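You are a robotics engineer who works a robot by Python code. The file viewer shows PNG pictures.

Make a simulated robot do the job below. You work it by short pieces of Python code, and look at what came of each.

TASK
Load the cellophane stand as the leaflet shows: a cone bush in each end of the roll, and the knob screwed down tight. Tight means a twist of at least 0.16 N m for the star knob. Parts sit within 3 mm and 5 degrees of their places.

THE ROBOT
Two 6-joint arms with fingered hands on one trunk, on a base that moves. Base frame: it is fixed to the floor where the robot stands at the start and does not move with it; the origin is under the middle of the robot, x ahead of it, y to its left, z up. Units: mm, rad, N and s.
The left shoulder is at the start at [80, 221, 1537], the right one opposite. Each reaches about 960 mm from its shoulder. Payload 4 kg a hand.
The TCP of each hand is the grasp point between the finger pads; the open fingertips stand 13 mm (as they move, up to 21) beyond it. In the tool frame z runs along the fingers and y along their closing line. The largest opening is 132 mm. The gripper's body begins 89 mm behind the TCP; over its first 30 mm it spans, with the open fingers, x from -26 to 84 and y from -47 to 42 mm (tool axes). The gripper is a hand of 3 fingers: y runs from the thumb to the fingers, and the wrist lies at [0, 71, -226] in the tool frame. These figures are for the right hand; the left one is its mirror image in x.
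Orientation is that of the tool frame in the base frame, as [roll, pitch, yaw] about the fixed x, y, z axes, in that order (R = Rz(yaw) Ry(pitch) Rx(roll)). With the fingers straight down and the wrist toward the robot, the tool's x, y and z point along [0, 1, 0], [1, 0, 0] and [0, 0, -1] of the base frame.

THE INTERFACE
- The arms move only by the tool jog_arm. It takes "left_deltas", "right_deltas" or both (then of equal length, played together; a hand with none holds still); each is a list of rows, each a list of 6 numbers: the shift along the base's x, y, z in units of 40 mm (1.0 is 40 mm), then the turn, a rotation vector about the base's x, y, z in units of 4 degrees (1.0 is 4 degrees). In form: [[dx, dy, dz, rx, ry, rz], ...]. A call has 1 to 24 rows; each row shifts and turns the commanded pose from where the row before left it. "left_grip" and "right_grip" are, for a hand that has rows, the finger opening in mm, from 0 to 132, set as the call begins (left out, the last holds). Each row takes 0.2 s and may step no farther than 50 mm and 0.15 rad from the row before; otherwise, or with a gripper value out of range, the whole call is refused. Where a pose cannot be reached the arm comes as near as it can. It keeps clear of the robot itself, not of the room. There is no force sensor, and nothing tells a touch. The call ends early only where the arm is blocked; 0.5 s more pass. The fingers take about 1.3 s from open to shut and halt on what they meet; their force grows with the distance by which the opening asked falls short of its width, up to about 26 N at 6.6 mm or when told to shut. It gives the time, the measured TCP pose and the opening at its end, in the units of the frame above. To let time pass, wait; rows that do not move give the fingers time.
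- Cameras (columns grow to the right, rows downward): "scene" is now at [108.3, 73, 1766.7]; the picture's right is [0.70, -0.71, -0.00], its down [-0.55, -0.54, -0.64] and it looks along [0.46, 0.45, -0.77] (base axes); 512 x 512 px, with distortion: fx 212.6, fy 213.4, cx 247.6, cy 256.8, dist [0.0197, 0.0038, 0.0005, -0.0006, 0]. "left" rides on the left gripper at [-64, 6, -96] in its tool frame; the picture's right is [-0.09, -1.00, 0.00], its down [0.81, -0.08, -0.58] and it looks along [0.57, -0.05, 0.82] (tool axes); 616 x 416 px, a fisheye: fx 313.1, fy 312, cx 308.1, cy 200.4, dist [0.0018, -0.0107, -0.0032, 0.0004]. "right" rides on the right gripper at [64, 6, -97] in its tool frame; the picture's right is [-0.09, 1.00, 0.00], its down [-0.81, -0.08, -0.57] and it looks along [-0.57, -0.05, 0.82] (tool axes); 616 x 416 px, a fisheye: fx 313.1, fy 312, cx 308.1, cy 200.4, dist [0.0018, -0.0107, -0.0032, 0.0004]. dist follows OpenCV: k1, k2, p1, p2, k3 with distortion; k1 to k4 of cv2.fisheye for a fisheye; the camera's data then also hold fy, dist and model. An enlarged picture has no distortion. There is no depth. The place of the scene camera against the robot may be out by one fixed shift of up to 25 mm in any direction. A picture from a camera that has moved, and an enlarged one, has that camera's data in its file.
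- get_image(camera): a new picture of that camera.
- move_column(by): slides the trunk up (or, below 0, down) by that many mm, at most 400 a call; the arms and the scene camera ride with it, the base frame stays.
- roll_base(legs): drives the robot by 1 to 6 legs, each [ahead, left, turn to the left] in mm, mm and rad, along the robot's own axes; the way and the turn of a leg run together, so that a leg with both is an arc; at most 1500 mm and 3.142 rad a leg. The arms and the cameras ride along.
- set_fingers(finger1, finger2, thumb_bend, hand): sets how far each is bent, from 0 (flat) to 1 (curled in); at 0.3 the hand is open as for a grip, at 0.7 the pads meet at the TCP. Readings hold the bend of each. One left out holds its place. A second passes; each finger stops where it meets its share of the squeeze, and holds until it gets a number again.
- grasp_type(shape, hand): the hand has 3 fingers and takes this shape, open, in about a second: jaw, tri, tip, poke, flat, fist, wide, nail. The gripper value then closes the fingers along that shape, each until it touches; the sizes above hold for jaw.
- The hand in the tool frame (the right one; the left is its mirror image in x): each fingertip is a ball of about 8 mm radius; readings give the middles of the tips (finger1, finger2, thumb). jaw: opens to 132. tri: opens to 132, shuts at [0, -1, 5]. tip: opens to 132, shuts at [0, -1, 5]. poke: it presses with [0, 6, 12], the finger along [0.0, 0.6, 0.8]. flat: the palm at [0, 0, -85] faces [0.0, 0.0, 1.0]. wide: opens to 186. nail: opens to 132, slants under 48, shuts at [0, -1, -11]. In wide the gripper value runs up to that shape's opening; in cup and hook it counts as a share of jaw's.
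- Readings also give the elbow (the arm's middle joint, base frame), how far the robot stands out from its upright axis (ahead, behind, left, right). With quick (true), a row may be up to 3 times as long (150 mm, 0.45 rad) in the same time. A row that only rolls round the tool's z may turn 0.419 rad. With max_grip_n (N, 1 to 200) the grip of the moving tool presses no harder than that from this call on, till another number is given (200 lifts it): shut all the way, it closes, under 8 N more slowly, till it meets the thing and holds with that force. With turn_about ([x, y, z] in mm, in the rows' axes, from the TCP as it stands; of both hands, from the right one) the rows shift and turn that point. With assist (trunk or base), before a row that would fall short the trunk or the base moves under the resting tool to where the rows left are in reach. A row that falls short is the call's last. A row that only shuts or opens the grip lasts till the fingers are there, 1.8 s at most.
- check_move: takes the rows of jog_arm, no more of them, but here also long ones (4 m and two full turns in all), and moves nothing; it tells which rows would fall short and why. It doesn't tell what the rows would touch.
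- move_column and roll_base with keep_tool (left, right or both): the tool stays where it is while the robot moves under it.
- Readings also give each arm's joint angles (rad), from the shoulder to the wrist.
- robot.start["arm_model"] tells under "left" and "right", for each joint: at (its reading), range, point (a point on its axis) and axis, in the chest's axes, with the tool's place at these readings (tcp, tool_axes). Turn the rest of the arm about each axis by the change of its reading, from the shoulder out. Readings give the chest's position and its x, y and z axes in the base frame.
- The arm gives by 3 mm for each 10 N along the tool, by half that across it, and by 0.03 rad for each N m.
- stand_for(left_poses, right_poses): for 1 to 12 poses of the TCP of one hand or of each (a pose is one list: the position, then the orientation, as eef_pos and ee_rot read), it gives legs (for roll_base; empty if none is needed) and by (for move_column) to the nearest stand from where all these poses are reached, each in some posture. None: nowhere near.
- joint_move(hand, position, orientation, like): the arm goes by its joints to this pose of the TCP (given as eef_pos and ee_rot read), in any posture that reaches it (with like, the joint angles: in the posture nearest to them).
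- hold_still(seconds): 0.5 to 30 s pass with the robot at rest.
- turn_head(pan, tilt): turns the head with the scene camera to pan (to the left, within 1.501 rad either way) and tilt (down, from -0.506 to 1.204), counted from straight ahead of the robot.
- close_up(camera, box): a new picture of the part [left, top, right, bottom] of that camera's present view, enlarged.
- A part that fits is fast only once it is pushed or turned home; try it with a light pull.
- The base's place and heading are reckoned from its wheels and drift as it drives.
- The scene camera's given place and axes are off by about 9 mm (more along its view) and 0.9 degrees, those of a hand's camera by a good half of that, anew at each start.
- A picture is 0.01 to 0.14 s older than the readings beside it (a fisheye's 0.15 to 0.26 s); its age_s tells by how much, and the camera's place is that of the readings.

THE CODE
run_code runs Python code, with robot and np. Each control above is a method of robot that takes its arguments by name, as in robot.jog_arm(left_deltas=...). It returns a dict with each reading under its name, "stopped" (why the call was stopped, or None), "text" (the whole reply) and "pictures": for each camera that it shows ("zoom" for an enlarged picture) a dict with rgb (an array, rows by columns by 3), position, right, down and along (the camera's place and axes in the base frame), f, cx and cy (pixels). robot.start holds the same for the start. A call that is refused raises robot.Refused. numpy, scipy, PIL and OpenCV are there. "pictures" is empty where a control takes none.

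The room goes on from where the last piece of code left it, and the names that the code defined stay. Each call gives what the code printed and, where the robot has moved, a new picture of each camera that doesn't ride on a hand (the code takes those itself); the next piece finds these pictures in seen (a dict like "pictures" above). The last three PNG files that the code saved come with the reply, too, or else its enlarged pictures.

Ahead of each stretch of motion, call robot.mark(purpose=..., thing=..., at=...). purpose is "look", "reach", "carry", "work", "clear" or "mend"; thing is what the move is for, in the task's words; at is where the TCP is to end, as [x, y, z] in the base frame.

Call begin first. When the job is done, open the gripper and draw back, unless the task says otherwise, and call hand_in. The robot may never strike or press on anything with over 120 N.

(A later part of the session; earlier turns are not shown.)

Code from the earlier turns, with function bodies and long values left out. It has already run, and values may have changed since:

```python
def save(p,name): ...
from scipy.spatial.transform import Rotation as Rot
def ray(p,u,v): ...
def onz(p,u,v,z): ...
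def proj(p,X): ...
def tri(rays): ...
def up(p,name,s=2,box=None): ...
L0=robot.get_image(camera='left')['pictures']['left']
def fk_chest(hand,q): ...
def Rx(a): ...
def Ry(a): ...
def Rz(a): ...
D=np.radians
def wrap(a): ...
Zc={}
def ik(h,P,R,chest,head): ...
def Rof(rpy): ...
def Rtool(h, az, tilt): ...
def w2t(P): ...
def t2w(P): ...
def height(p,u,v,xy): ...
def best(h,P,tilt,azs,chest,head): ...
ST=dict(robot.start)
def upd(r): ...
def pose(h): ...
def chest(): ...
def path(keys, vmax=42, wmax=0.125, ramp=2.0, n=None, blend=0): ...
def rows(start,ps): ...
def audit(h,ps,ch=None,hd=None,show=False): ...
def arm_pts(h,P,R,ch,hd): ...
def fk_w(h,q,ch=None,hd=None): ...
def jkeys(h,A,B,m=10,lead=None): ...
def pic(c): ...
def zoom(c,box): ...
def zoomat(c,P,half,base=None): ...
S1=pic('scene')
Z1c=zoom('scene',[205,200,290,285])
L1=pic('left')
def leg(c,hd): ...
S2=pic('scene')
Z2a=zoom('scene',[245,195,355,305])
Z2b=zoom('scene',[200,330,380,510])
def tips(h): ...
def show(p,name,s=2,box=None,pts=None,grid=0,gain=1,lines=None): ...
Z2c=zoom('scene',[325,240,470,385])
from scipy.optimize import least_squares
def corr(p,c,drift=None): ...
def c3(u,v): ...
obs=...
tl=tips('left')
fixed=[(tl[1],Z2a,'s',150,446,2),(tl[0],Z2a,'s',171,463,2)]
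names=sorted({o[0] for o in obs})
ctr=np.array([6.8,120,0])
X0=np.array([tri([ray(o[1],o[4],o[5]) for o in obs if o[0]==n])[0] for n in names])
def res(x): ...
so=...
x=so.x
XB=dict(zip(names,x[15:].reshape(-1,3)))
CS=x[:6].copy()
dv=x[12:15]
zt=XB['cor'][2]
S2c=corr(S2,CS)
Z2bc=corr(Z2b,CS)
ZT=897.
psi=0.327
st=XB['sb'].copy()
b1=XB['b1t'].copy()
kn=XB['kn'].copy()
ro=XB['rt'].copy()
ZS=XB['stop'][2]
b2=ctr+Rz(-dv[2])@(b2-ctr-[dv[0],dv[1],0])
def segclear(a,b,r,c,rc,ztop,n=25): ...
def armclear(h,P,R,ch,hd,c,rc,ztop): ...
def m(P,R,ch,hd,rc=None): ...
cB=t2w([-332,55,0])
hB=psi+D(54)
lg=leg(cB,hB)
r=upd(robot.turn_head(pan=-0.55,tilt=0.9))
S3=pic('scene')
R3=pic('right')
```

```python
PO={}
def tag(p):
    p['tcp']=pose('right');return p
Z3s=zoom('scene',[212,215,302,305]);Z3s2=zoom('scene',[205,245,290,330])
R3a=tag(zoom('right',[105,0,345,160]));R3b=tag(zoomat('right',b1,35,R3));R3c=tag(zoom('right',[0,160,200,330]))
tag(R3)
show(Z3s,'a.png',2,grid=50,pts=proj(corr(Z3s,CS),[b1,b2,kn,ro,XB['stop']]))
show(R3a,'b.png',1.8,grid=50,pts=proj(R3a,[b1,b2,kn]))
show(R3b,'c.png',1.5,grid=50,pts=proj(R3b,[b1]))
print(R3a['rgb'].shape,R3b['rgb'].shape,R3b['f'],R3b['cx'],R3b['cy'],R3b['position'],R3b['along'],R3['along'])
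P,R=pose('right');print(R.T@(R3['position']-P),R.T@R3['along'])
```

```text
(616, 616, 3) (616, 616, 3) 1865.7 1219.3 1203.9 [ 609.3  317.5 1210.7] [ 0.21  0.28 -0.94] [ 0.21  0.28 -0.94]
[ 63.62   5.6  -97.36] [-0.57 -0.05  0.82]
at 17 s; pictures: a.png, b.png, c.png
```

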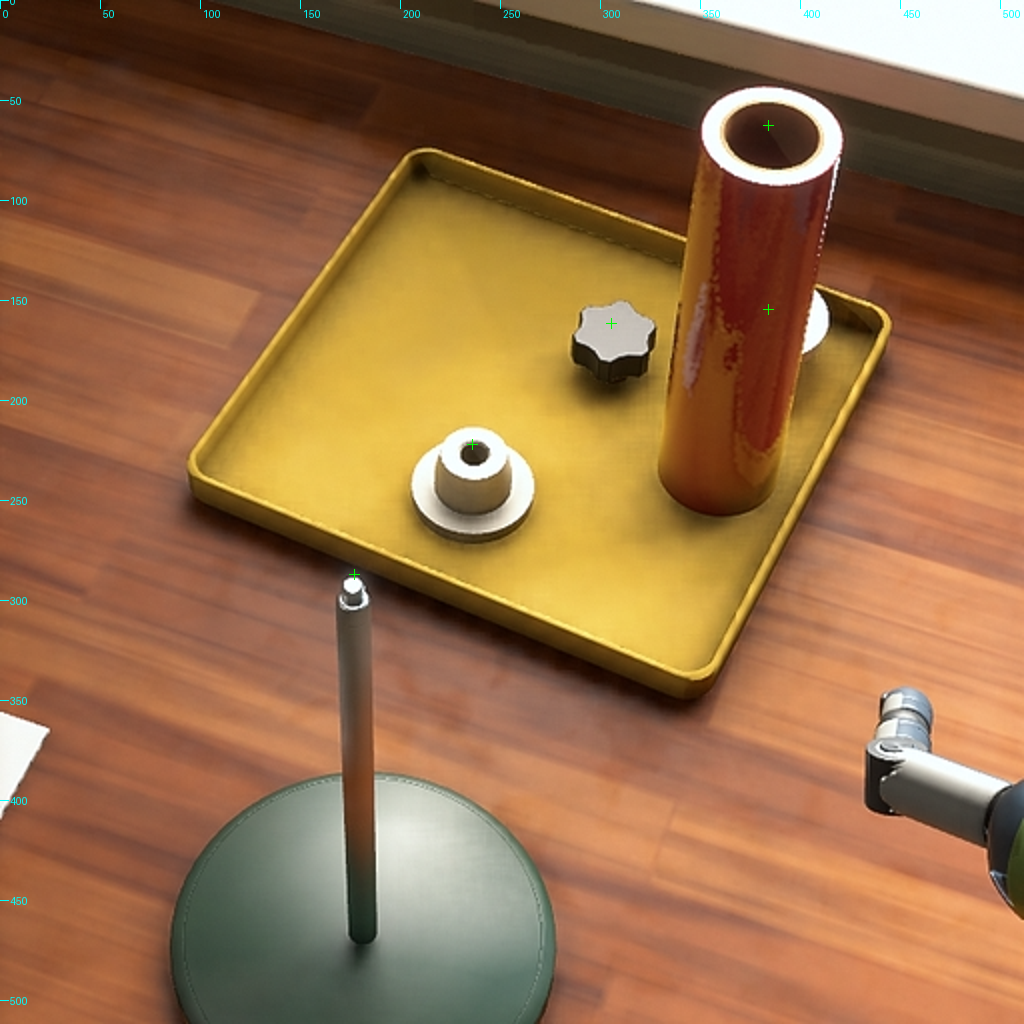

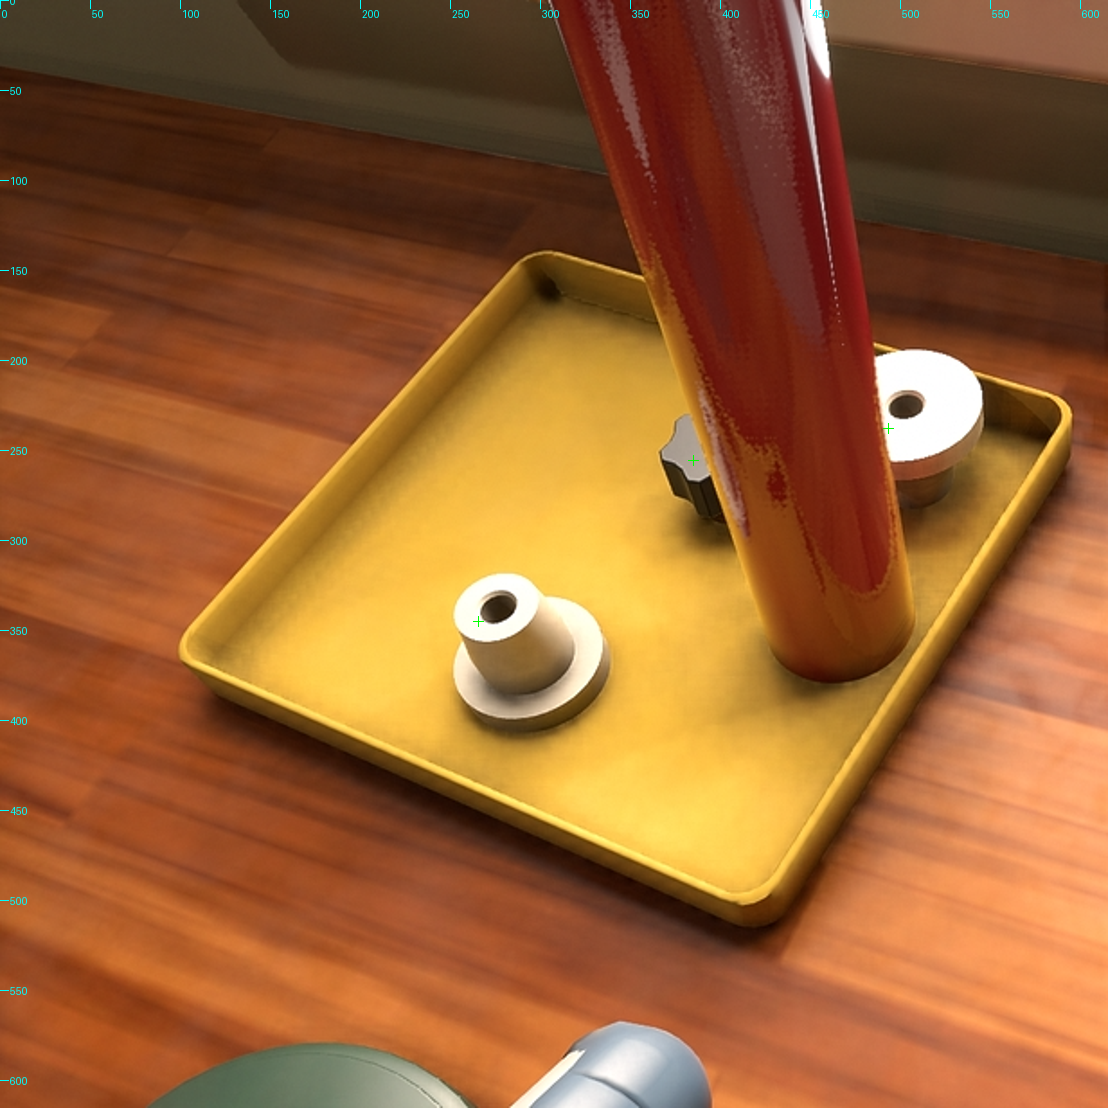

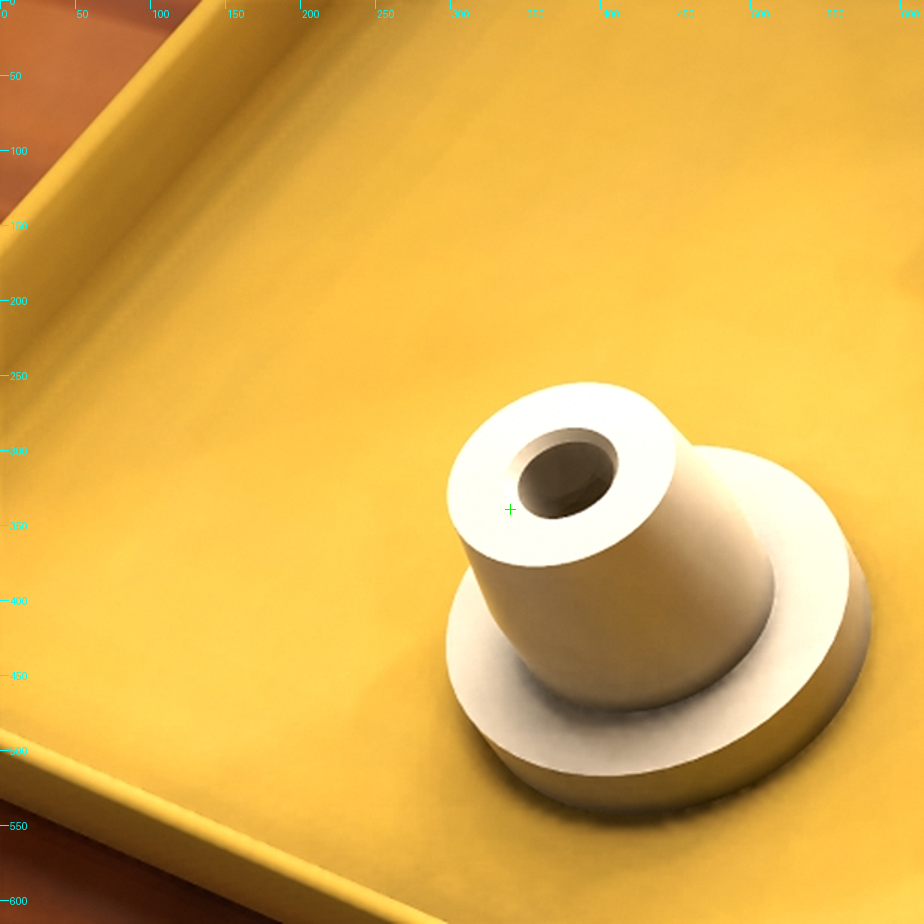

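```python
from scipy.ndimage import map_coordinates,gaussian_filter
P,R=pose('right')
def intool(p,u,v,x):
    P,R=p['tcp'];o,d=ray(p,u,v);o=R.T@(o-P);d=R.T@d;return o+d*(x-o[0])/d[0]
for n,u,v,x in [('thumb tip',338,320,0),('thumb dip',295,368,2),('thumb pip',178,455,10),('thumb low',260,660,0),('f1 tip',672,250,12.5),('f1 dip',755,253,22),('f1 pip',857,350,23),('f1 base',810,650,18),('f2 tip',662,325,-12)]:
    print(n,intool(R3,u/1.6,v/1.6,x))
print(proj(R3,tips('right'))*1.6)
def circ(c,r,n=(0,0,1),a=None,N=72):
    n=np.array(n,float);n/=np.linalg.norm(n);e1=np.array([1.,0,0])-n*n[0];e1/=np.linalg.norm(e1);e2=np.cross(n,e1)
    a=np.linspace(0,2*np.pi,N,endpoint=False) if a is None else np.asarray(a)
    return np.array(c,float)+r*(np.outer(np.cos(a),e1)+np.outer(np.sin(a),e2))
def edges(p,uv,nr,w=6,sign=0,thr=6,ch=None):
    img=np.asarray(p['rgb']).astype(float);img=gaussian_filter(img,(.8,.8,0))
    t=np.arange(-w,w+.01,.25);out=[];H,W=img.shape[:2]
    for q,n in zip(uv,nr):
        S=q+t[:,None]*n
        if S.min()<1 or S[:,0].max()>W-2 or S[:,1].max()>H-2: continue
        pr=np.stack([map_coordinates(img[...,k],[S[:,1],S[:,0]],order=1) for k in range(3)],1)
        g=np.gradient(gaussian_filter(pr,(2,0)),.25,axis=0)
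        gg=np.linalg.norm(g,axis=1)/1.7 if sign==0 else sign*(g.mean(1) if ch is None else g[:,ch])
        i=int(np.argmax(gg))
        if gg[i]<thr or i in(0,len(t)-1): continue
        den=gg[i-1]-2*gg[i]+gg[i+1];di=0 if den==0 else .5*(gg[i-1]-gg[i+1])/den
        out.append(q+(t[i]+.25*di)*n)
    return np.array(out).reshape(-1,2)
def cedges(p,c,r,n=(0,0,1),arc=None,w=6,sign=0,thr=6,N=72,ch=None):
    # arc: (from,to) degrees measured from the direction toward the camera
    a=np.linspace(0,2*np.pi,N,endpoint=False)
    if arc is not None:
        v=np.array(p['position'])-c;a0=np.arctan2(v[1],v[0]);a=np.concatenate([a0+D(np.arange(x,y,360/N)) for x,y in arc])
    uv=proj(p,circ(c,r,n,a));u2=proj(p,circ(c,r,n,a+.01));tg=u2-uv;tg/=np.linalg.norm(tg,axis=1)[:,None]
    nr=np.stack([tg[:,1],-tg[:,0]],1);cc=proj(p,c)[0];nr*=np.sign(np.sum(nr*(uv-cc),1))[:,None]
    return edges(p,uv,nr,w,sign,thr,ch)
def rays(p,uv):
    uv=np.asarray(uv,float).reshape(-1,2)
    if p.get('model') is None:
        d=np.outer((uv[:,0]-p['cx'])/p['f'],p['right'])+np.outer((uv[:,1]-p['cy'])/p.get('fy',p['f']),p['down'])+np.array(p['along'])
        return np.array(p['position'],float),d/np.linalg.norm(d,axis=1)[:,None]
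    return np.array(p['position'],float),np.array([ray(p,*q)[1] for q in uv])
def cres(p,uv,c,r,n=(0,0,1)):
    # signed distance (mm, across the ray) between rays and circle
    o,d=rays(p,uv);n=np.array(n,float);n/=np.linalg.norm(n)
    X=o+d*(((c-o)@n)/(d@n))[:,None];v=X-c;rr=np.linalg.norm(v,axis=1);tg=np.cross(n,v/rr[:,None])
    m_=np.cross(tg,d);m_/=np.linalg.norm(m_,axis=1)[:,None]
    return (rr-r)*np.abs(np.sum(m_*v/rr[:,None],1))
def fitcirc(p,uv,z,r0,c0):
    s=least_squares(lambda x:cres(p,uv,np.array([x[0],x[1],z]),x[2]),[c0[0],c0[1],r0],loss='soft_l1',f_scale=.15)
    return np.array([s.x[0],s.x[1],z]),s.x[2],np.sqrt(np.mean(s.fun**2))
z0=934.
c=onz(R3b,374.5,316,z0);e1=cedges(R3b,c,14.3,w=10);ct,rt,er=fitcirc(R3b,e1,z0,14.3,c);print('top',ct,rt,er)
cf=height(R3b,431.5,407,ct);print(cf)
e2=cedges(R3b,cf,26.5,arc=[(-115,150)],w=8);print('flange',fitcirc(R3b,e2,cf[2],26.5,cf))
show(R3b,'a.png',1.5,lines=[e1,e2])
```

```text
thumb tip [  0.   -38.13  -1.49]
thumb dip [  2.   -42.32 -21.46]
thumb pip [ 10.   -52.4  -53.12]
thumb low [  0.   -31.89 -82.1 ]
f1 tip [12.5  40.27 -2.67]
f1 dip [ 22.    49.63 -22.9 ]
f1 pip [ 23.    52.62 -53.33]
f1 base [ 18.    30.46 -88.75]
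f2 tip [-12.    41.77   2.71]
[[666.75 234.51]
 [658.29 321.44]
 [331.62 309.87]]
top [706.23 654.06 934.  ] 15.651182049509488 0.07407656626308783
[705.96 654.14 909.24]
flange (array([705.84, 653.66, 909.24]), np.float64(27.902058075859163), np.float64(0.00435225693121006))
at 17 s; pictures: a.png
```

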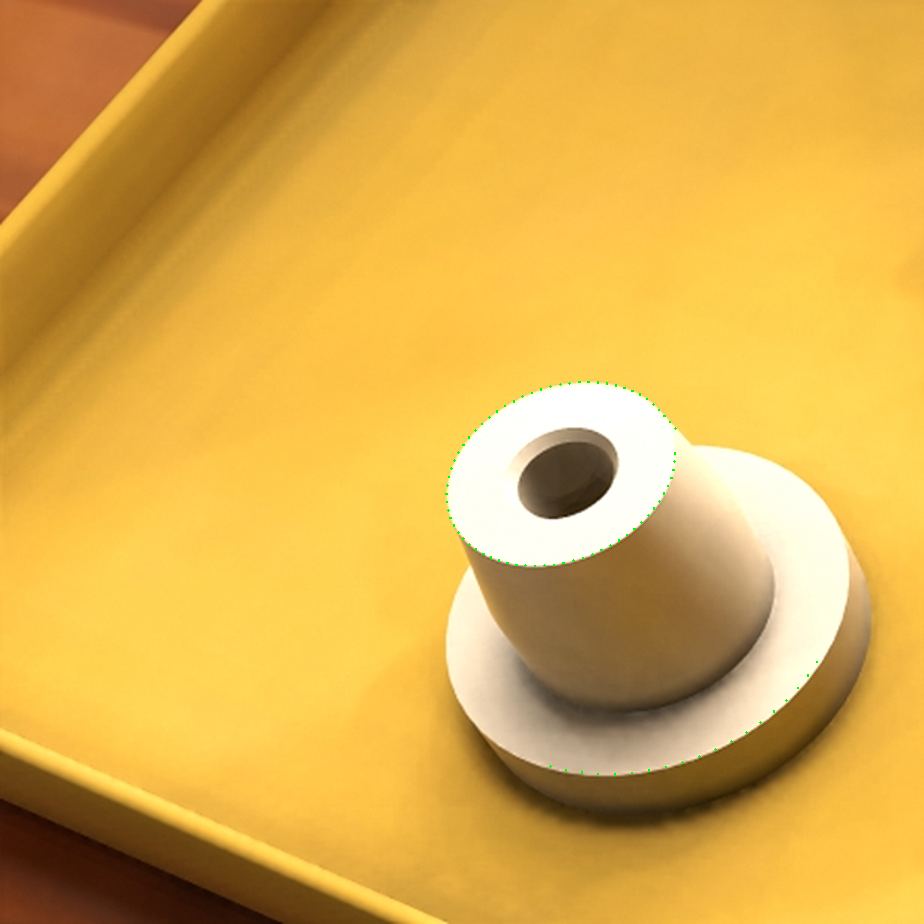

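```python
CMD={'right':pose('right'),'left':pose('left')}
def go(keys,h='right',grip=None,n=None,blend=0,vmax=42,wmax=.125,ramp=2.0,dry=False,frm=None,hold=0,**kw):
    s=frm or CMD[h];ps=path([s]+list(keys),vmax=vmax,wmax=wmax,ramp=ramp,n=n,blend=blend);audit(h,ps)
    rw=rows(s,ps)+[[0.]*6]*hold;ck=robot.check_move(**{h+'_deltas':rw})['text']
    if 'every row is in reach' not in ck: print('NOT MOVED',ck);return None
    if dry: return ps
    if grip is not None: kw[h+'_grip']=grip
    r=upd(robot.jog_arm(**{h+'_deltas':rw},**kw));CMD[h]=ps[-1];rep(h);return r
def rep(h='right'):
    P,R=pose(h)
    print('t',ST['time_s'],'stopped',ST['stopped'],'P',P,'err',P-CMD[h][0],'rot err deg',np.degrees(Rot.from_matrix(R@CMD[h][1].T).as_rotvec()),'w',ST[h+'_gripper_width'],ST[h+'_fingertips'],'chest',ST['chest position'])
Rg=Rtool('right',psi+D(25),D(50))
Pg=np.array([706,654,927.5])-Rg@[0,0,4.5]
Pp=Pg-70*Rg[:,2]+[0,0,5]
ch,hd=chest()
ps=go([(Pp,Rg)],dry=True,vmax=38)
print(min(armclear('right',P,R,ch,hd,st,6,ZS) for P,R in ps+[(Pg,Rg)]),Pp)
robot.mark(purpose='reach',thing='first cone bush',at=Pg.round().tolist())
r=go([(Pp,Rg)],grip=58,vmax=38)
R4=tag(pic('right'));R4b=tag(zoomat('right',[706,654,920],65,R4));show(R4,'a.png',1.6,pts=proj(R4,[[706,654,934],b2,kn]));show(R4b,'b.png',1.5,grid=50,pts=proj(R4b,[[706,654,934]]))
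```

```text
right rows 10 margin 0.44 max joint step 0.12 end q [ 0.51  0.11  0.    1.32  1.01 -0.87  0.76]
74.577137954385 [664.76 614.55 980.39]
right rows 10 margin 0.44 max joint step 0.12 end q [ 0.51  0.11  0.    1.32  1.01 -0.87  0.76]
t 20.1 stopped None P [664.3 615.1 981. ] err [-0.46  0.55  0.61] rot err deg [-0.21 -0.07 -0.21] w 57.5 [[12.2, 35.6, 5.7], [-12.3, 36.5, 5.0], [0.8, -37.6, 3.5]] chest [52.9, 158.3, 1577.0]
at 20 s; pictures: scene, a.png, b.png
```

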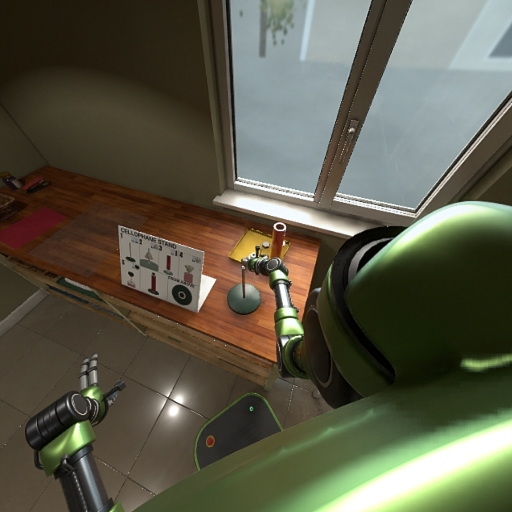

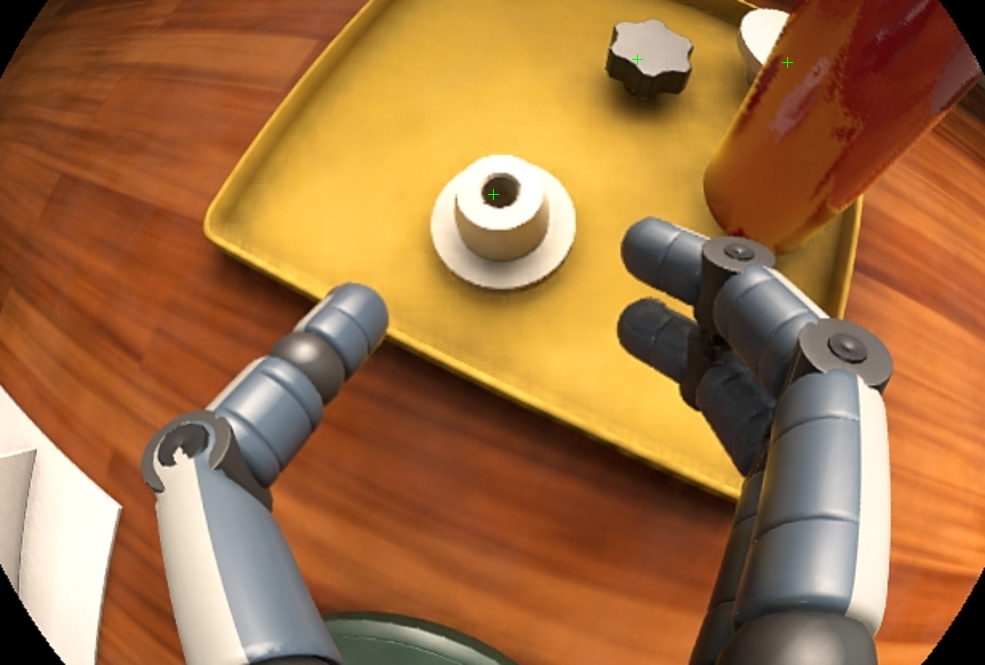

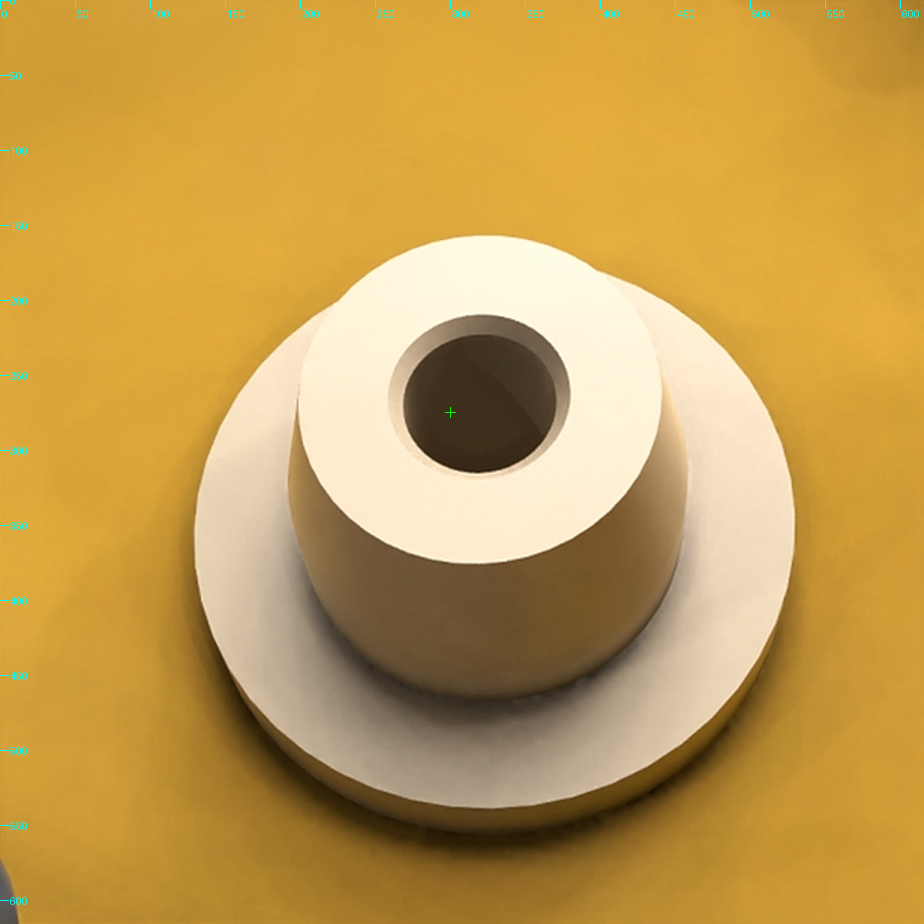

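```python
R4t=tag(zoom('right',[180,150,280,250]));R4f=tag(zoom('right',[360,120,490,250]));R4k=tag(zoom('right',[365,0,450,85]))
T4=tips('right');tl4=np.array(ST['right_fingertips'])
def ball(p,c,r):
    v=np.array(c)-p['position'];return proj(p,circ(c,r,v))
show(R4t,'a.png',1.3,grid=50,pts=proj(R4t,T4[2]),lines=[ball(R4t,T4[2],8)])
show(R4f,'b.png',1.3,grid=50,pts=proj(R4f,T4[:2]),lines=[ball(R4f,T4[0],8),ball(R4f,T4[1],8)])
show(R4k,'c.png',1.3,grid=50)
Z4s=zoom('scene',[212,215,302,305])
```

```text
at 20 s; pictures: a.png, b.png, c.png
```

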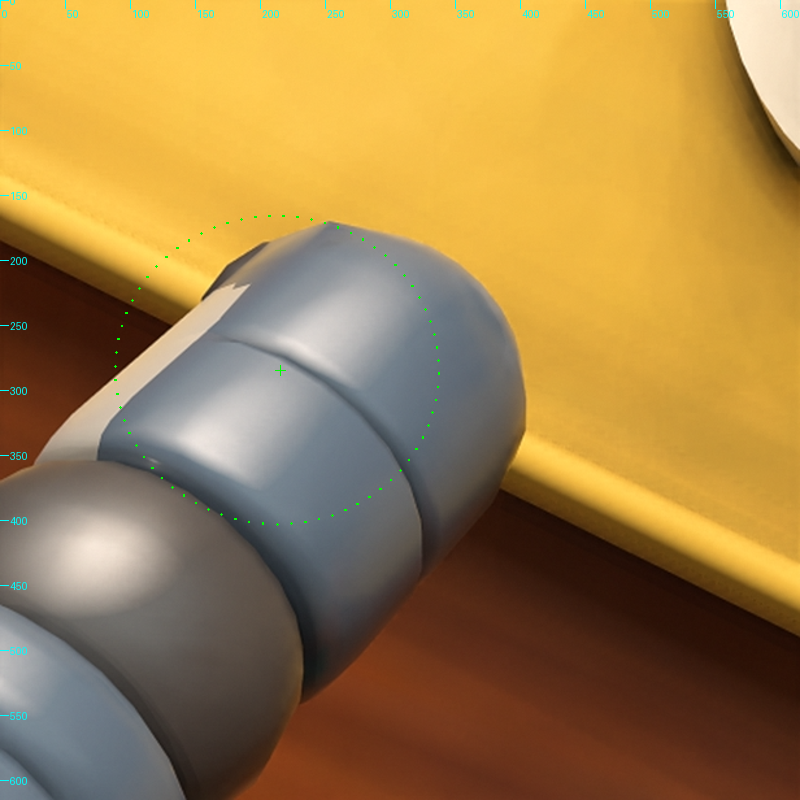

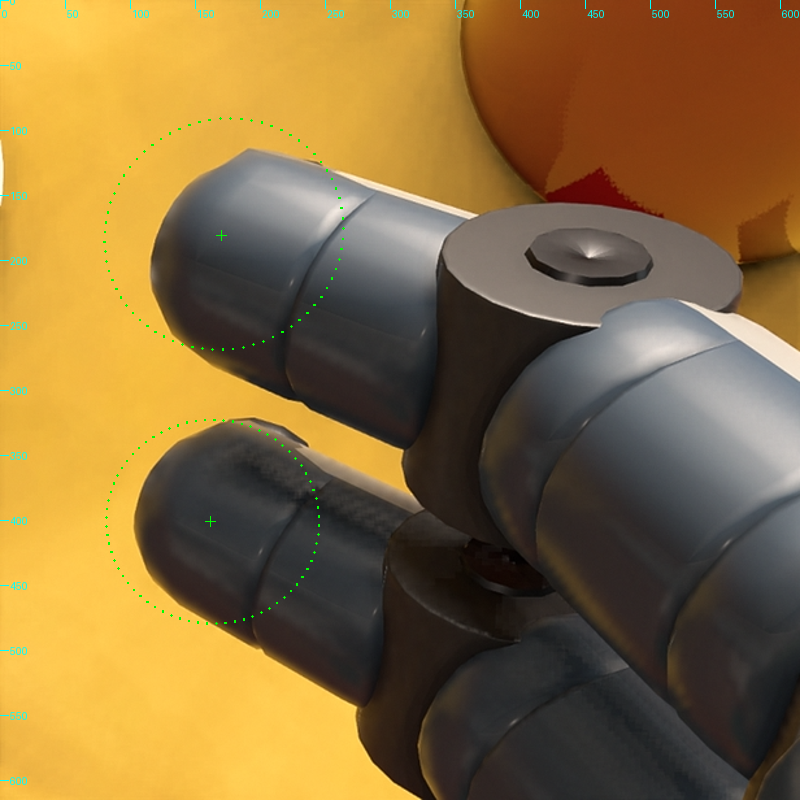

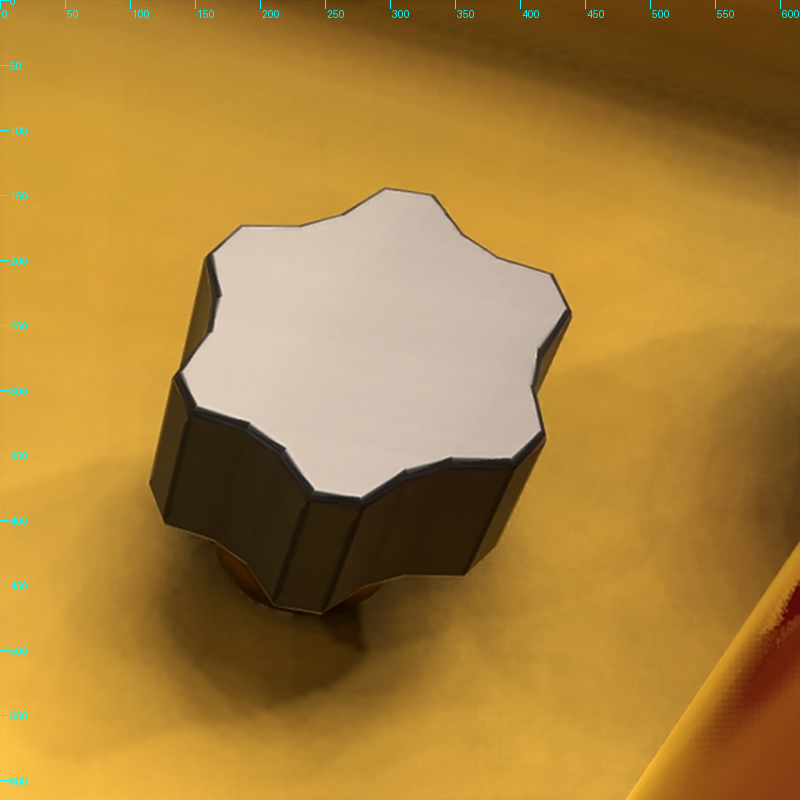

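```python
Z4s=zoom('scene',[218,215,303,300]);Z4c=corr(Z4s,CS)
show(Z4s,'a.png',5,(130,150,340,340),pts=proj(Z4c,T4),lines=[ball(Z4c,t,8) for t in T4],grid=20)
T3=R3['tcp'][0]+np.array([[12.7,41.3,4.7],[-12.2,41.3,4.6],[-0.3,-41.4,3.8]])@R3['tcp'][1].T
Z3c=corr(Z3s,CS)
show(Z3s,'b.png',6,(400,320,512,440),pts=proj(Z3c,T3),lines=[ball(Z3c,t,8) for t in T3],grid=20)
show(Z3s,'c.png',5,(150,140,350,330),grid=20)
```

```text
at 20 s; pictures: a.png, b.png, c.png
```

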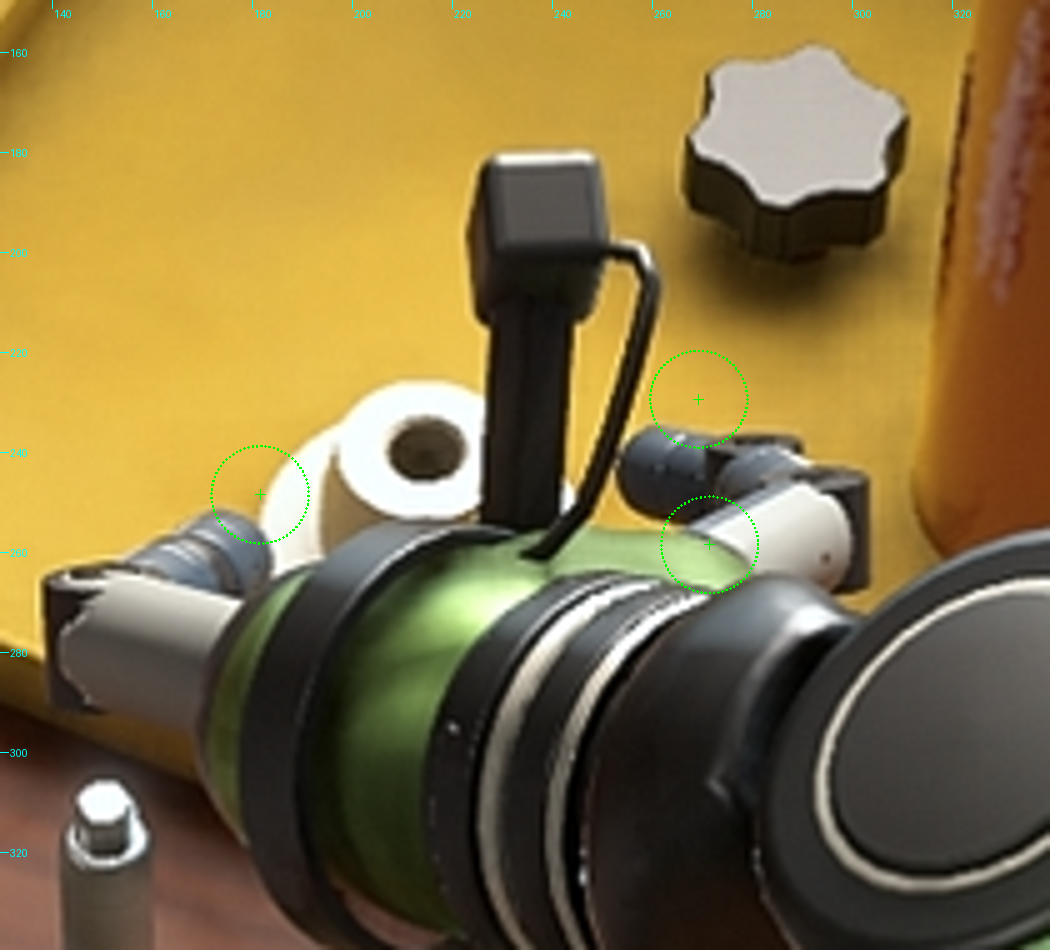

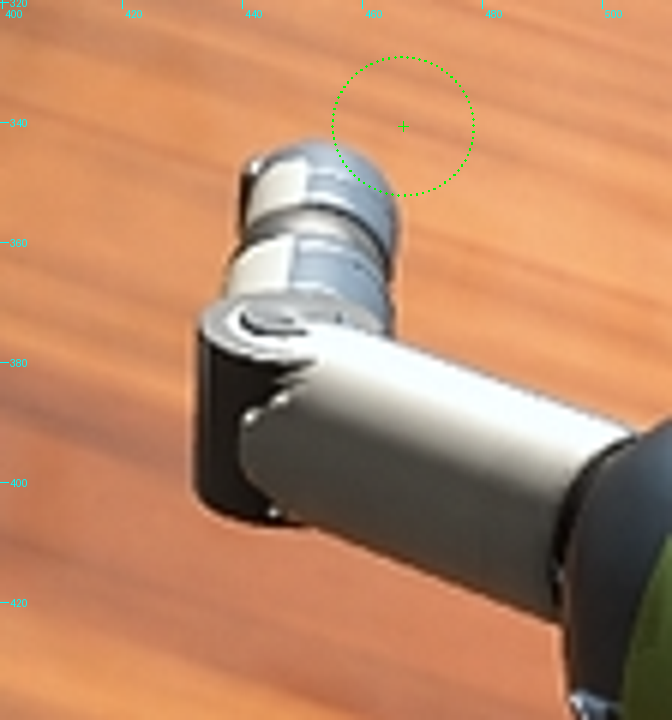

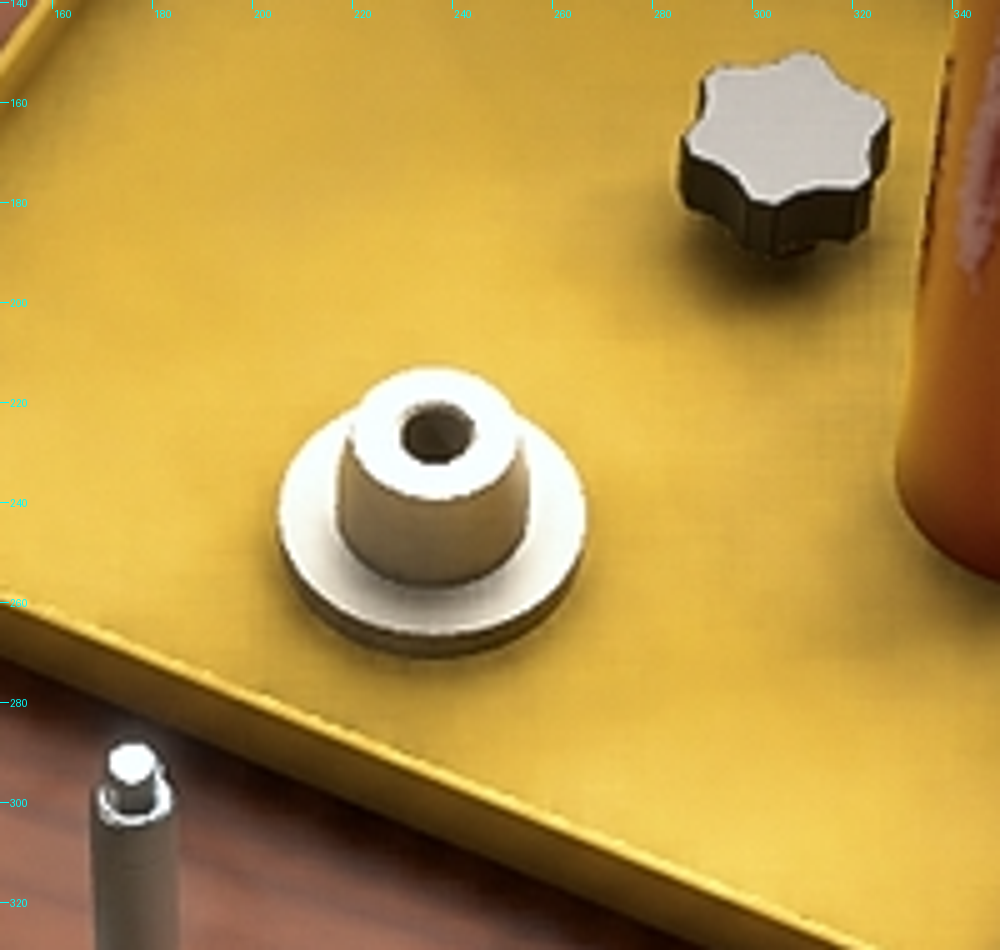

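```python
def lineX(a,b,c,d):
    h=lambda p:np.array([*p,1.]);x=np.cross(np.cross(h(a),h(b)),np.cross(h(c),h(d)));return x[:2]/x[2]
kc=np.mean([lineX((314,147),(259,381),(431,225),(143,300)),lineX((314,147),(259,381),(173,185),(406,343)),lineX((431,225),(143,300),(173,185),(406,343))],0);print(kc)
def ledges(p,c,r,z0,z1,w=6,N=25,thr=3,sign=0):
    v=np.array(c[:2])-np.array(p['position'][:2]);L=np.linalg.norm(v);v/=L;t=np.array([-v[1],v[0]]);out=[]
    for s in(1,-1):
        xy=np.array(c[:2])+s*t*r*np.sqrt(1-(r/L)**2)-v*r*r/L
        zs=np.linspace(z0,z1,N);uv=proj(p,[[*xy,z] for z in zs]);u2=proj(p,[[*xy,z+1] for z in zs]);tg=u2-uv;tg/=np.linalg.norm(tg,axis=1)[:,None]
        nr=np.stack([tg[:,1],-tg[:,0]],1);cc=proj(p,[[*c[:2],z] for z in zs]);nr*=np.sign(np.sum(nr*(uv-cc),1))[:,None]
        out.append(edges(p,uv,nr,w,sign,thr))
    return np.vstack(out)
def lres(p,uv,c,r,n=(0,0,1)):
    o,d=rays(p,uv);m_=np.cross(d,np.array(n,float));m_/=np.linalg.norm(m_,axis=1)[:,None]
    return np.abs(m_@(np.array(c)-o))-r
# edge points of bush 1
c=onz(R4b,320,265,934);e4t=cedges(R4b,c,15.5,arc=[(-85,85),(140,220)],w=8,sign=-1,thr=2,ch=2)
cf4=height(R4b,330,357,c);e4f=cedges(R4b,cf4,28,arc=[(-135,135)],w=12,sign=-1,ch=2,thr=3)
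e3t=cedges(R3b,ct,rt,arc=[(-70,70),(110,240)],w=4,sign=-1,ch=2,thr=3)
e3f=cedges(R3b,np.array([705.84,653.66,909.24]),27.9,arc=[(-105,135)],w=4,sign=-1,ch=2,thr=3)
show(R4b,'a.png',1.3,lines=[e4t,e4f]);show(R3b,'b.png',1.3,lines=[e3t,e3f]);show(R3c,'c.png',1.5,grid=50,pts=proj(R3c,[st]))
```

```text
[286.99 262.41]
at 20 s; pictures: a.png, b.png, c.png
```

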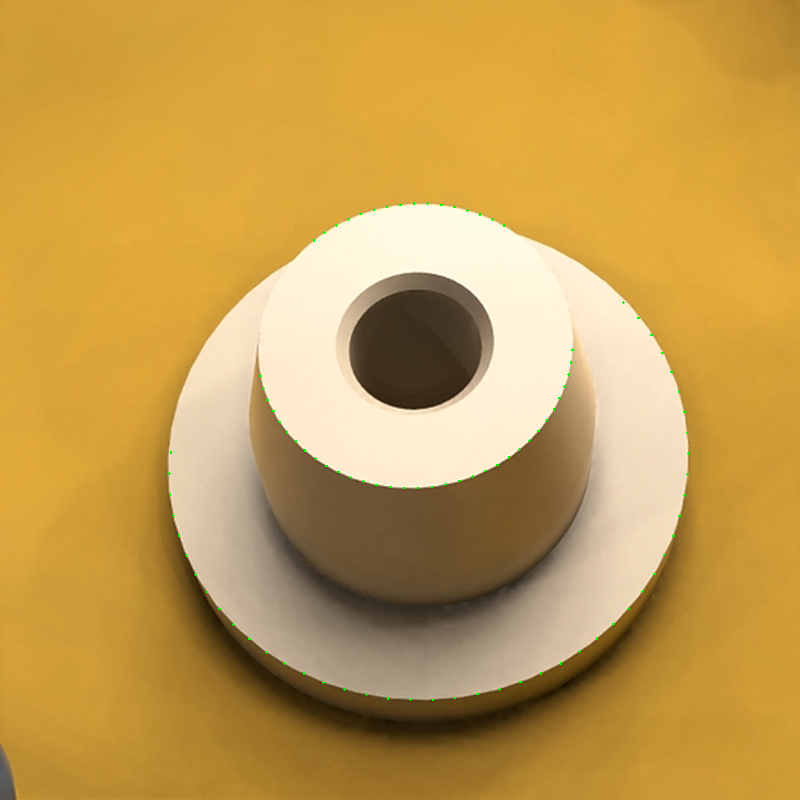

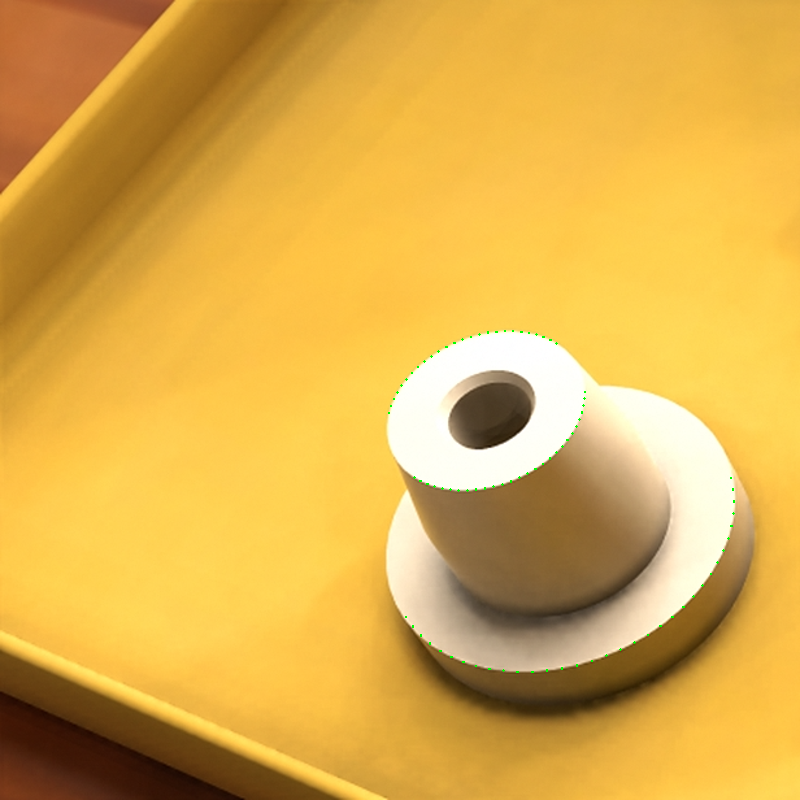

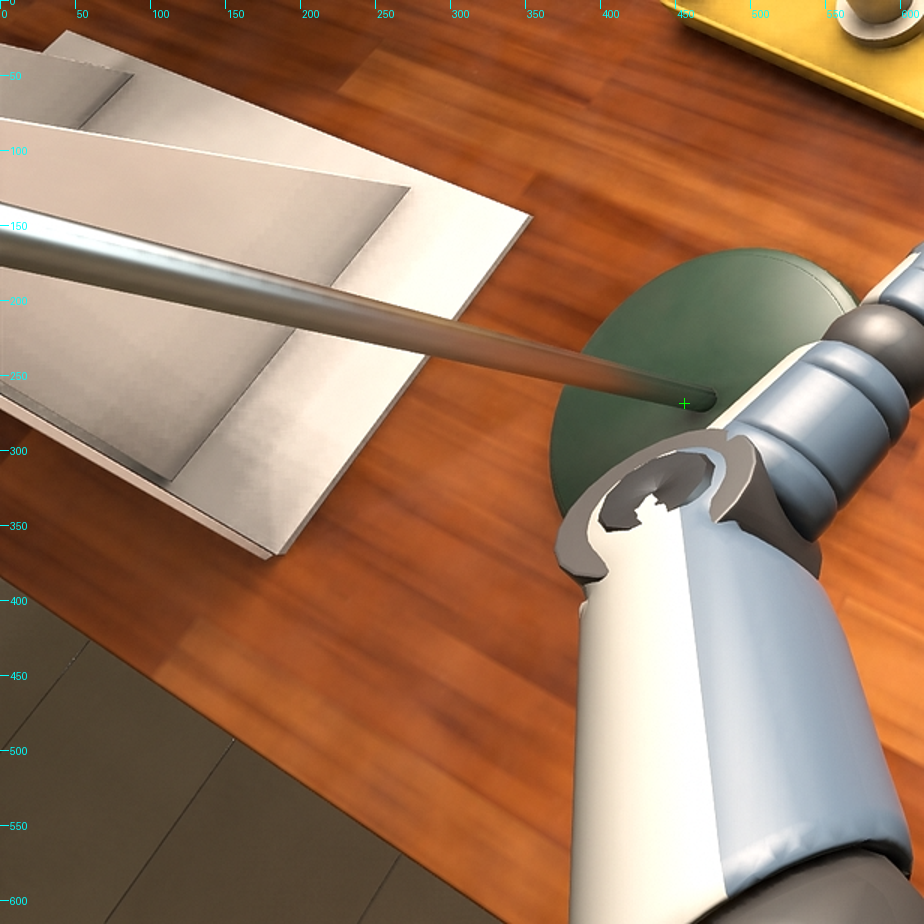

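```python
PV={};PR={};OBS=[]
def par(n,v,prior=None,sig=None):
    PV[n]=np.atleast_1d(np.array(v,float))
    if sig is not None: PR[n]=(np.atleast_1d(np.array(v if prior is None else prior,float)),np.broadcast_to(np.array(sig,float),PV[n].shape))
par('cr',np.zeros(6),sig=[3,3,4,.006,.006,.006]);par('cs',CS,prior=np.zeros(6),sig=[15,15,17,.01,.01,.01])
def reg(p,cam,sid):
    p['cam']=cam;p['sid']=sid
    if cam+sid not in PV: par('n'+cam+sid,np.zeros(6),sig=[.25,.25,.25,.001,.001,.001])
    return p
def cam(p,V=None):
    V=V or PV;return corr(p,V['c'+p['cam']]+V['n'+p['cam']+p['sid']])
for p in(R3,R3a,R3b,R3c): reg(p,'r','3')
for p in(R4,R4b,R4t,R4f,R4k): reg(p,'r','4')
reg(Z3s,'s','3');reg(Z4s,'s','4')
def optp(name,p,fn,u,v,sg): OBS.append((name,lambda V:(proj(cam(p,V),fn(V))[0]-[u,v])/sg))
def ocirc(name,p,uv,fn,sg): OBS.append((name,lambda V:cres(cam(p,V),uv,*fn(V))/sg))
def oline(name,p,uv,fn,sg): OBS.append((name,lambda V:lres(cam(p,V),uv,*fn(V))/sg))
def solve(free=None,verbose=True):
    ks=[k for k in PV if free is None or k in free];sz=[PV[k].size for k in ks];ix=np.cumsum([0]+sz)
    def un(x):
        V=dict(PV);V.update({k:x[ix[i]:ix[i+1]] for i,k in enumerate(ks)});return V
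    def f(x):
        V=un(x);return np.concatenate([np.atleast_1d(o(V)) for _,o in OBS]+[(V[k]-PR[k][0])/PR[k][1] for k in ks if k in PR])
    s=least_squares(f,np.concatenate([PV[k] for k in ks]),x_scale='jac',loss='soft_l1',f_scale=1.5,max_nfev=60)
    PV.update({k:v.copy() for k,v in un(s.x).items()});sd=np.sqrt(np.abs(np.diag(np.linalg.pinv(s.jac.T@s.jac))))
    if verbose:
        for i,k in enumerate(ks):
            if k[0]=='n' and k[1] in 'rsl' and PV[k].size==6: continue
            v=PV[k].copy();e=sd[ix[i]:ix[i+1]].copy()
            if v.size==6: v[3:]=np.degrees(v[3:]);e[3:]=np.degrees(e[3:])
            print(k,v,'+-',e)
        print('res',{n:round(float(np.sqrt(np.mean(np.atleast_1d(o(PV))**2))),1) for n,o in OBS})
par('b1',[706,654,934]);par('bd',[15.6,28,25]);par('kn',kn);par('b2',b2[:2]);par('sp',[*st[:2],916,1157]);par('sr',[6.],sig=1);par('ro',ro);par('tv',[0.],sig=.7)
Z=np.array([0,0,1.])
for n,p,a,b,sg in(('3',R3b,e3t,e3f,.15),('4',R4b,e4t,e4f,.1)):
    ocirc('b1t'+n,p,a,lambda V:(V['b1'],V['bd'][0]),sg);ocirc('b1f'+n,p,b,lambda V:(V['b1']-Z*V['bd'][2],V['bd'][1]),sg)
optp('b1s3',Z3s,lambda V:V['b1'],236.8,226.2,.5);optp('b1s4',Z4s,lambda V:V['b1'],214.6,239.3,.6)
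optp('kns3',Z3s,lambda V:V['kn'],306.7,165.3,.6);optp('kns4',Z4s,lambda V:V['kn'],288.8,174.5,.6);optp('kn4',R4k,lambda V:V['kn'],*kc,2)
optp('b2',R3a,lambda V:np.r_[V['b2'],V['b1'][2]],503,224.7,1)
top=lambda V:V['sp'][[0,1,3]];bot=lambda V:V['sp'][:3]
optp('st3',Z3s,top,175.8,292,.6);optp('st4',Z4s,top,150.4,310,.6);optp('sb3',Z3s,bot,181.3,465.5,1);optp('sb3r',R3c,bot,470,266.5,1.5)
es3=ledges(R3c,onz(R3c,470,266.5,916),6,960,1070,w=9);oline('sl3',R3c,es3,lambda V:(bot(V),V['sr'][0]),.5)
optp('rt3',Z3s,lambda V:V['ro'],385.7,67.7,.6)
def tipw(tcp,t,sgn): return lambda V:tcp[0]+tcp[1]@(np.array(t)+[0,sgn*V['tv'][0],0])
optp('th4',R4t,tipw(R4['tcp'],tl4[2],1),283,300,11);optp('f14',R4f,tipw(R4['tcp'],tl4[0],-1),205,197,9);optp('f24',R4f,tipw(R4['tcp'],tl4[1],-1),181,402,8)
optp('ths4',Z4s,tipw(R4['tcp'],tl4[2],1),174.3,261.5,1.2);optp('f1s4',Z4s,tipw(R4['tcp'],tl4[0],-1),262.8,244.5,1.2);optp('ths3',Z3s,tipw(R3['tcp'],[-.3,-41.4,3.8],1),453.7,354.5,1.3)
er4=ledges(R4,ro,29,935,990,w=12,N=12);er3=ledges(R3a,ro,29,930,1010,w=16,N=15);ers=ledges(Z3s,onz(cam(Z3s),385.7,67.7,1119)+np.array([0,0,0]),29,930,1100,w=1,N=2)
solve()
show(R3c,'c.png',1,lines=[es3])
```

```text
cr [-4.25 -0.9  -3.31  0.04  0.33  0.45] +- [0.58 0.58 1.72 0.08 0.07 0.13]
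cs [ 26.76   4.36 -21.2    0.13   0.26   0.51] +- [4.97 5.17 6.88 0.27 0.25 0.24]
b1 [706.96 654.98 937.79] +- [0.64 0.6  1.59]
bd [15.58 29.01 24.22] +- [0.04 0.07 0.06]
kn [812.36 651.98 934.82] +- [3.37 1.47 3.67]
b2 [868.02 599.24] +- [1.13 1.2 ]
sp [ 492.66  539.45  917.57 1161.95] +- [1.03 1.58 2.96 2.19]
sr [5.95] +- [0.09]
ro [ 697.12  520.53 1229.61] +- [1.12 1.14 1.34]
tv [-0.19] +- [0.43]
res {'b1t3': 0.2, 'b1f3': 0.7, 'b1t4': 0.2, 'b1f4': 0.5, 'b1s3': 0.4, 'b1s4': 0.0, 'kns3': 0.1, 'kns4': 0.5, 'kn4': 0.2, 'b2': 0.0, 'st3': 0.2, 'st4': 0.2, 'sb3': 0.1, 'sb3r': 0.1, 'sl3': 0.7, 'rt3': 0.0, 'th4': 0.4, 'f14': 0.7, 'f24': 0.6, 'ths4': 0.4, 'f1s4': 0.7, 'ths3': 0.4}
at 20 s; pictures: c.png
```

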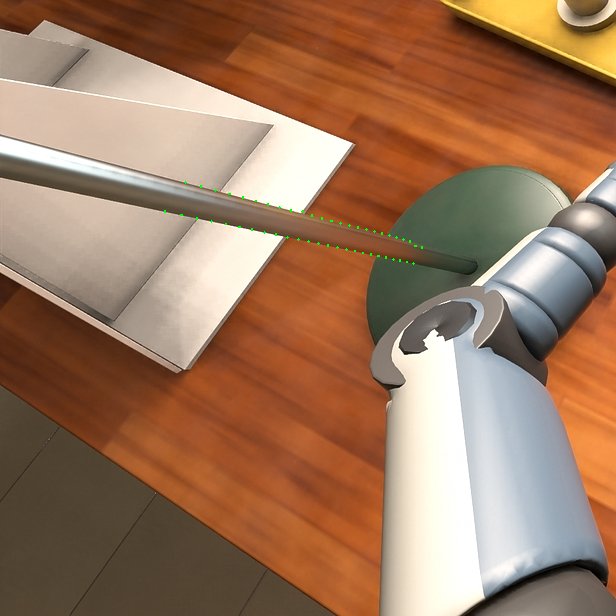

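```python
OBS[:]=[o for o in OBS if o[0]!='rt3'];del PV['ro']
Pg=np.array([706.9,654.9,930.3])-Rg@[0,0,4.7]
Pg=Pg-(pose('right')[0]-CMD['right'][0])*.7
r=go([(Pg,Rg)],vmax=22,ramp=1.5)
R5=reg(tag(pic('right')),'r','5');R5b=reg(tag(zoom('right',[205,105,415,315])),'r','5');T5=tips('right');tl5=np.array(ST['right_fingertips'])
c=cam(R5b);B=PV['b1'];bd=PV['bd']
show(R5b,'a.png',1.6,lines=[proj(c,circ(B,bd[0])),proj(c,circ(B-Z*bd[2],bd[1]))]+[ball(c,t,8) for t in T5],grid=50)
Z5s=reg(zoom('scene',[218,215,303,300]),'s','5');c=cam(Z5s)
show(Z5s,'b.png',5,(130,150,340,340),lines=[proj(c,circ(B,bd[0])),proj(c,circ(B-Z*bd[2],bd[1]))]+[ball(c,t,8) for t in T5],grid=20)
print(T5)
```

```text
right rows 5 margin 0.64 max joint step 0.14 end q [ 0.51  0.34  0.    0.85  1.21 -0.77  0.47]
t 21.6 stopped None P [703.2 650.3 931.9] err [-1.42 -1.72 -0.99] rot err deg [-0.21 -0.07 -0.21] w 57.5 [[12.2, 35.6, 5.7], [-12.3, 36.5, 5.0], [0.8, -37.6, 3.5]] chest [53.1, 158.5, 1577.0]
[[736.56 632.92 937.69]
 [725.4  620.98 919.4 ]
 [679.62 679.76 930.12]]
at 22 s; pictures: scene, a.png, b.png
```

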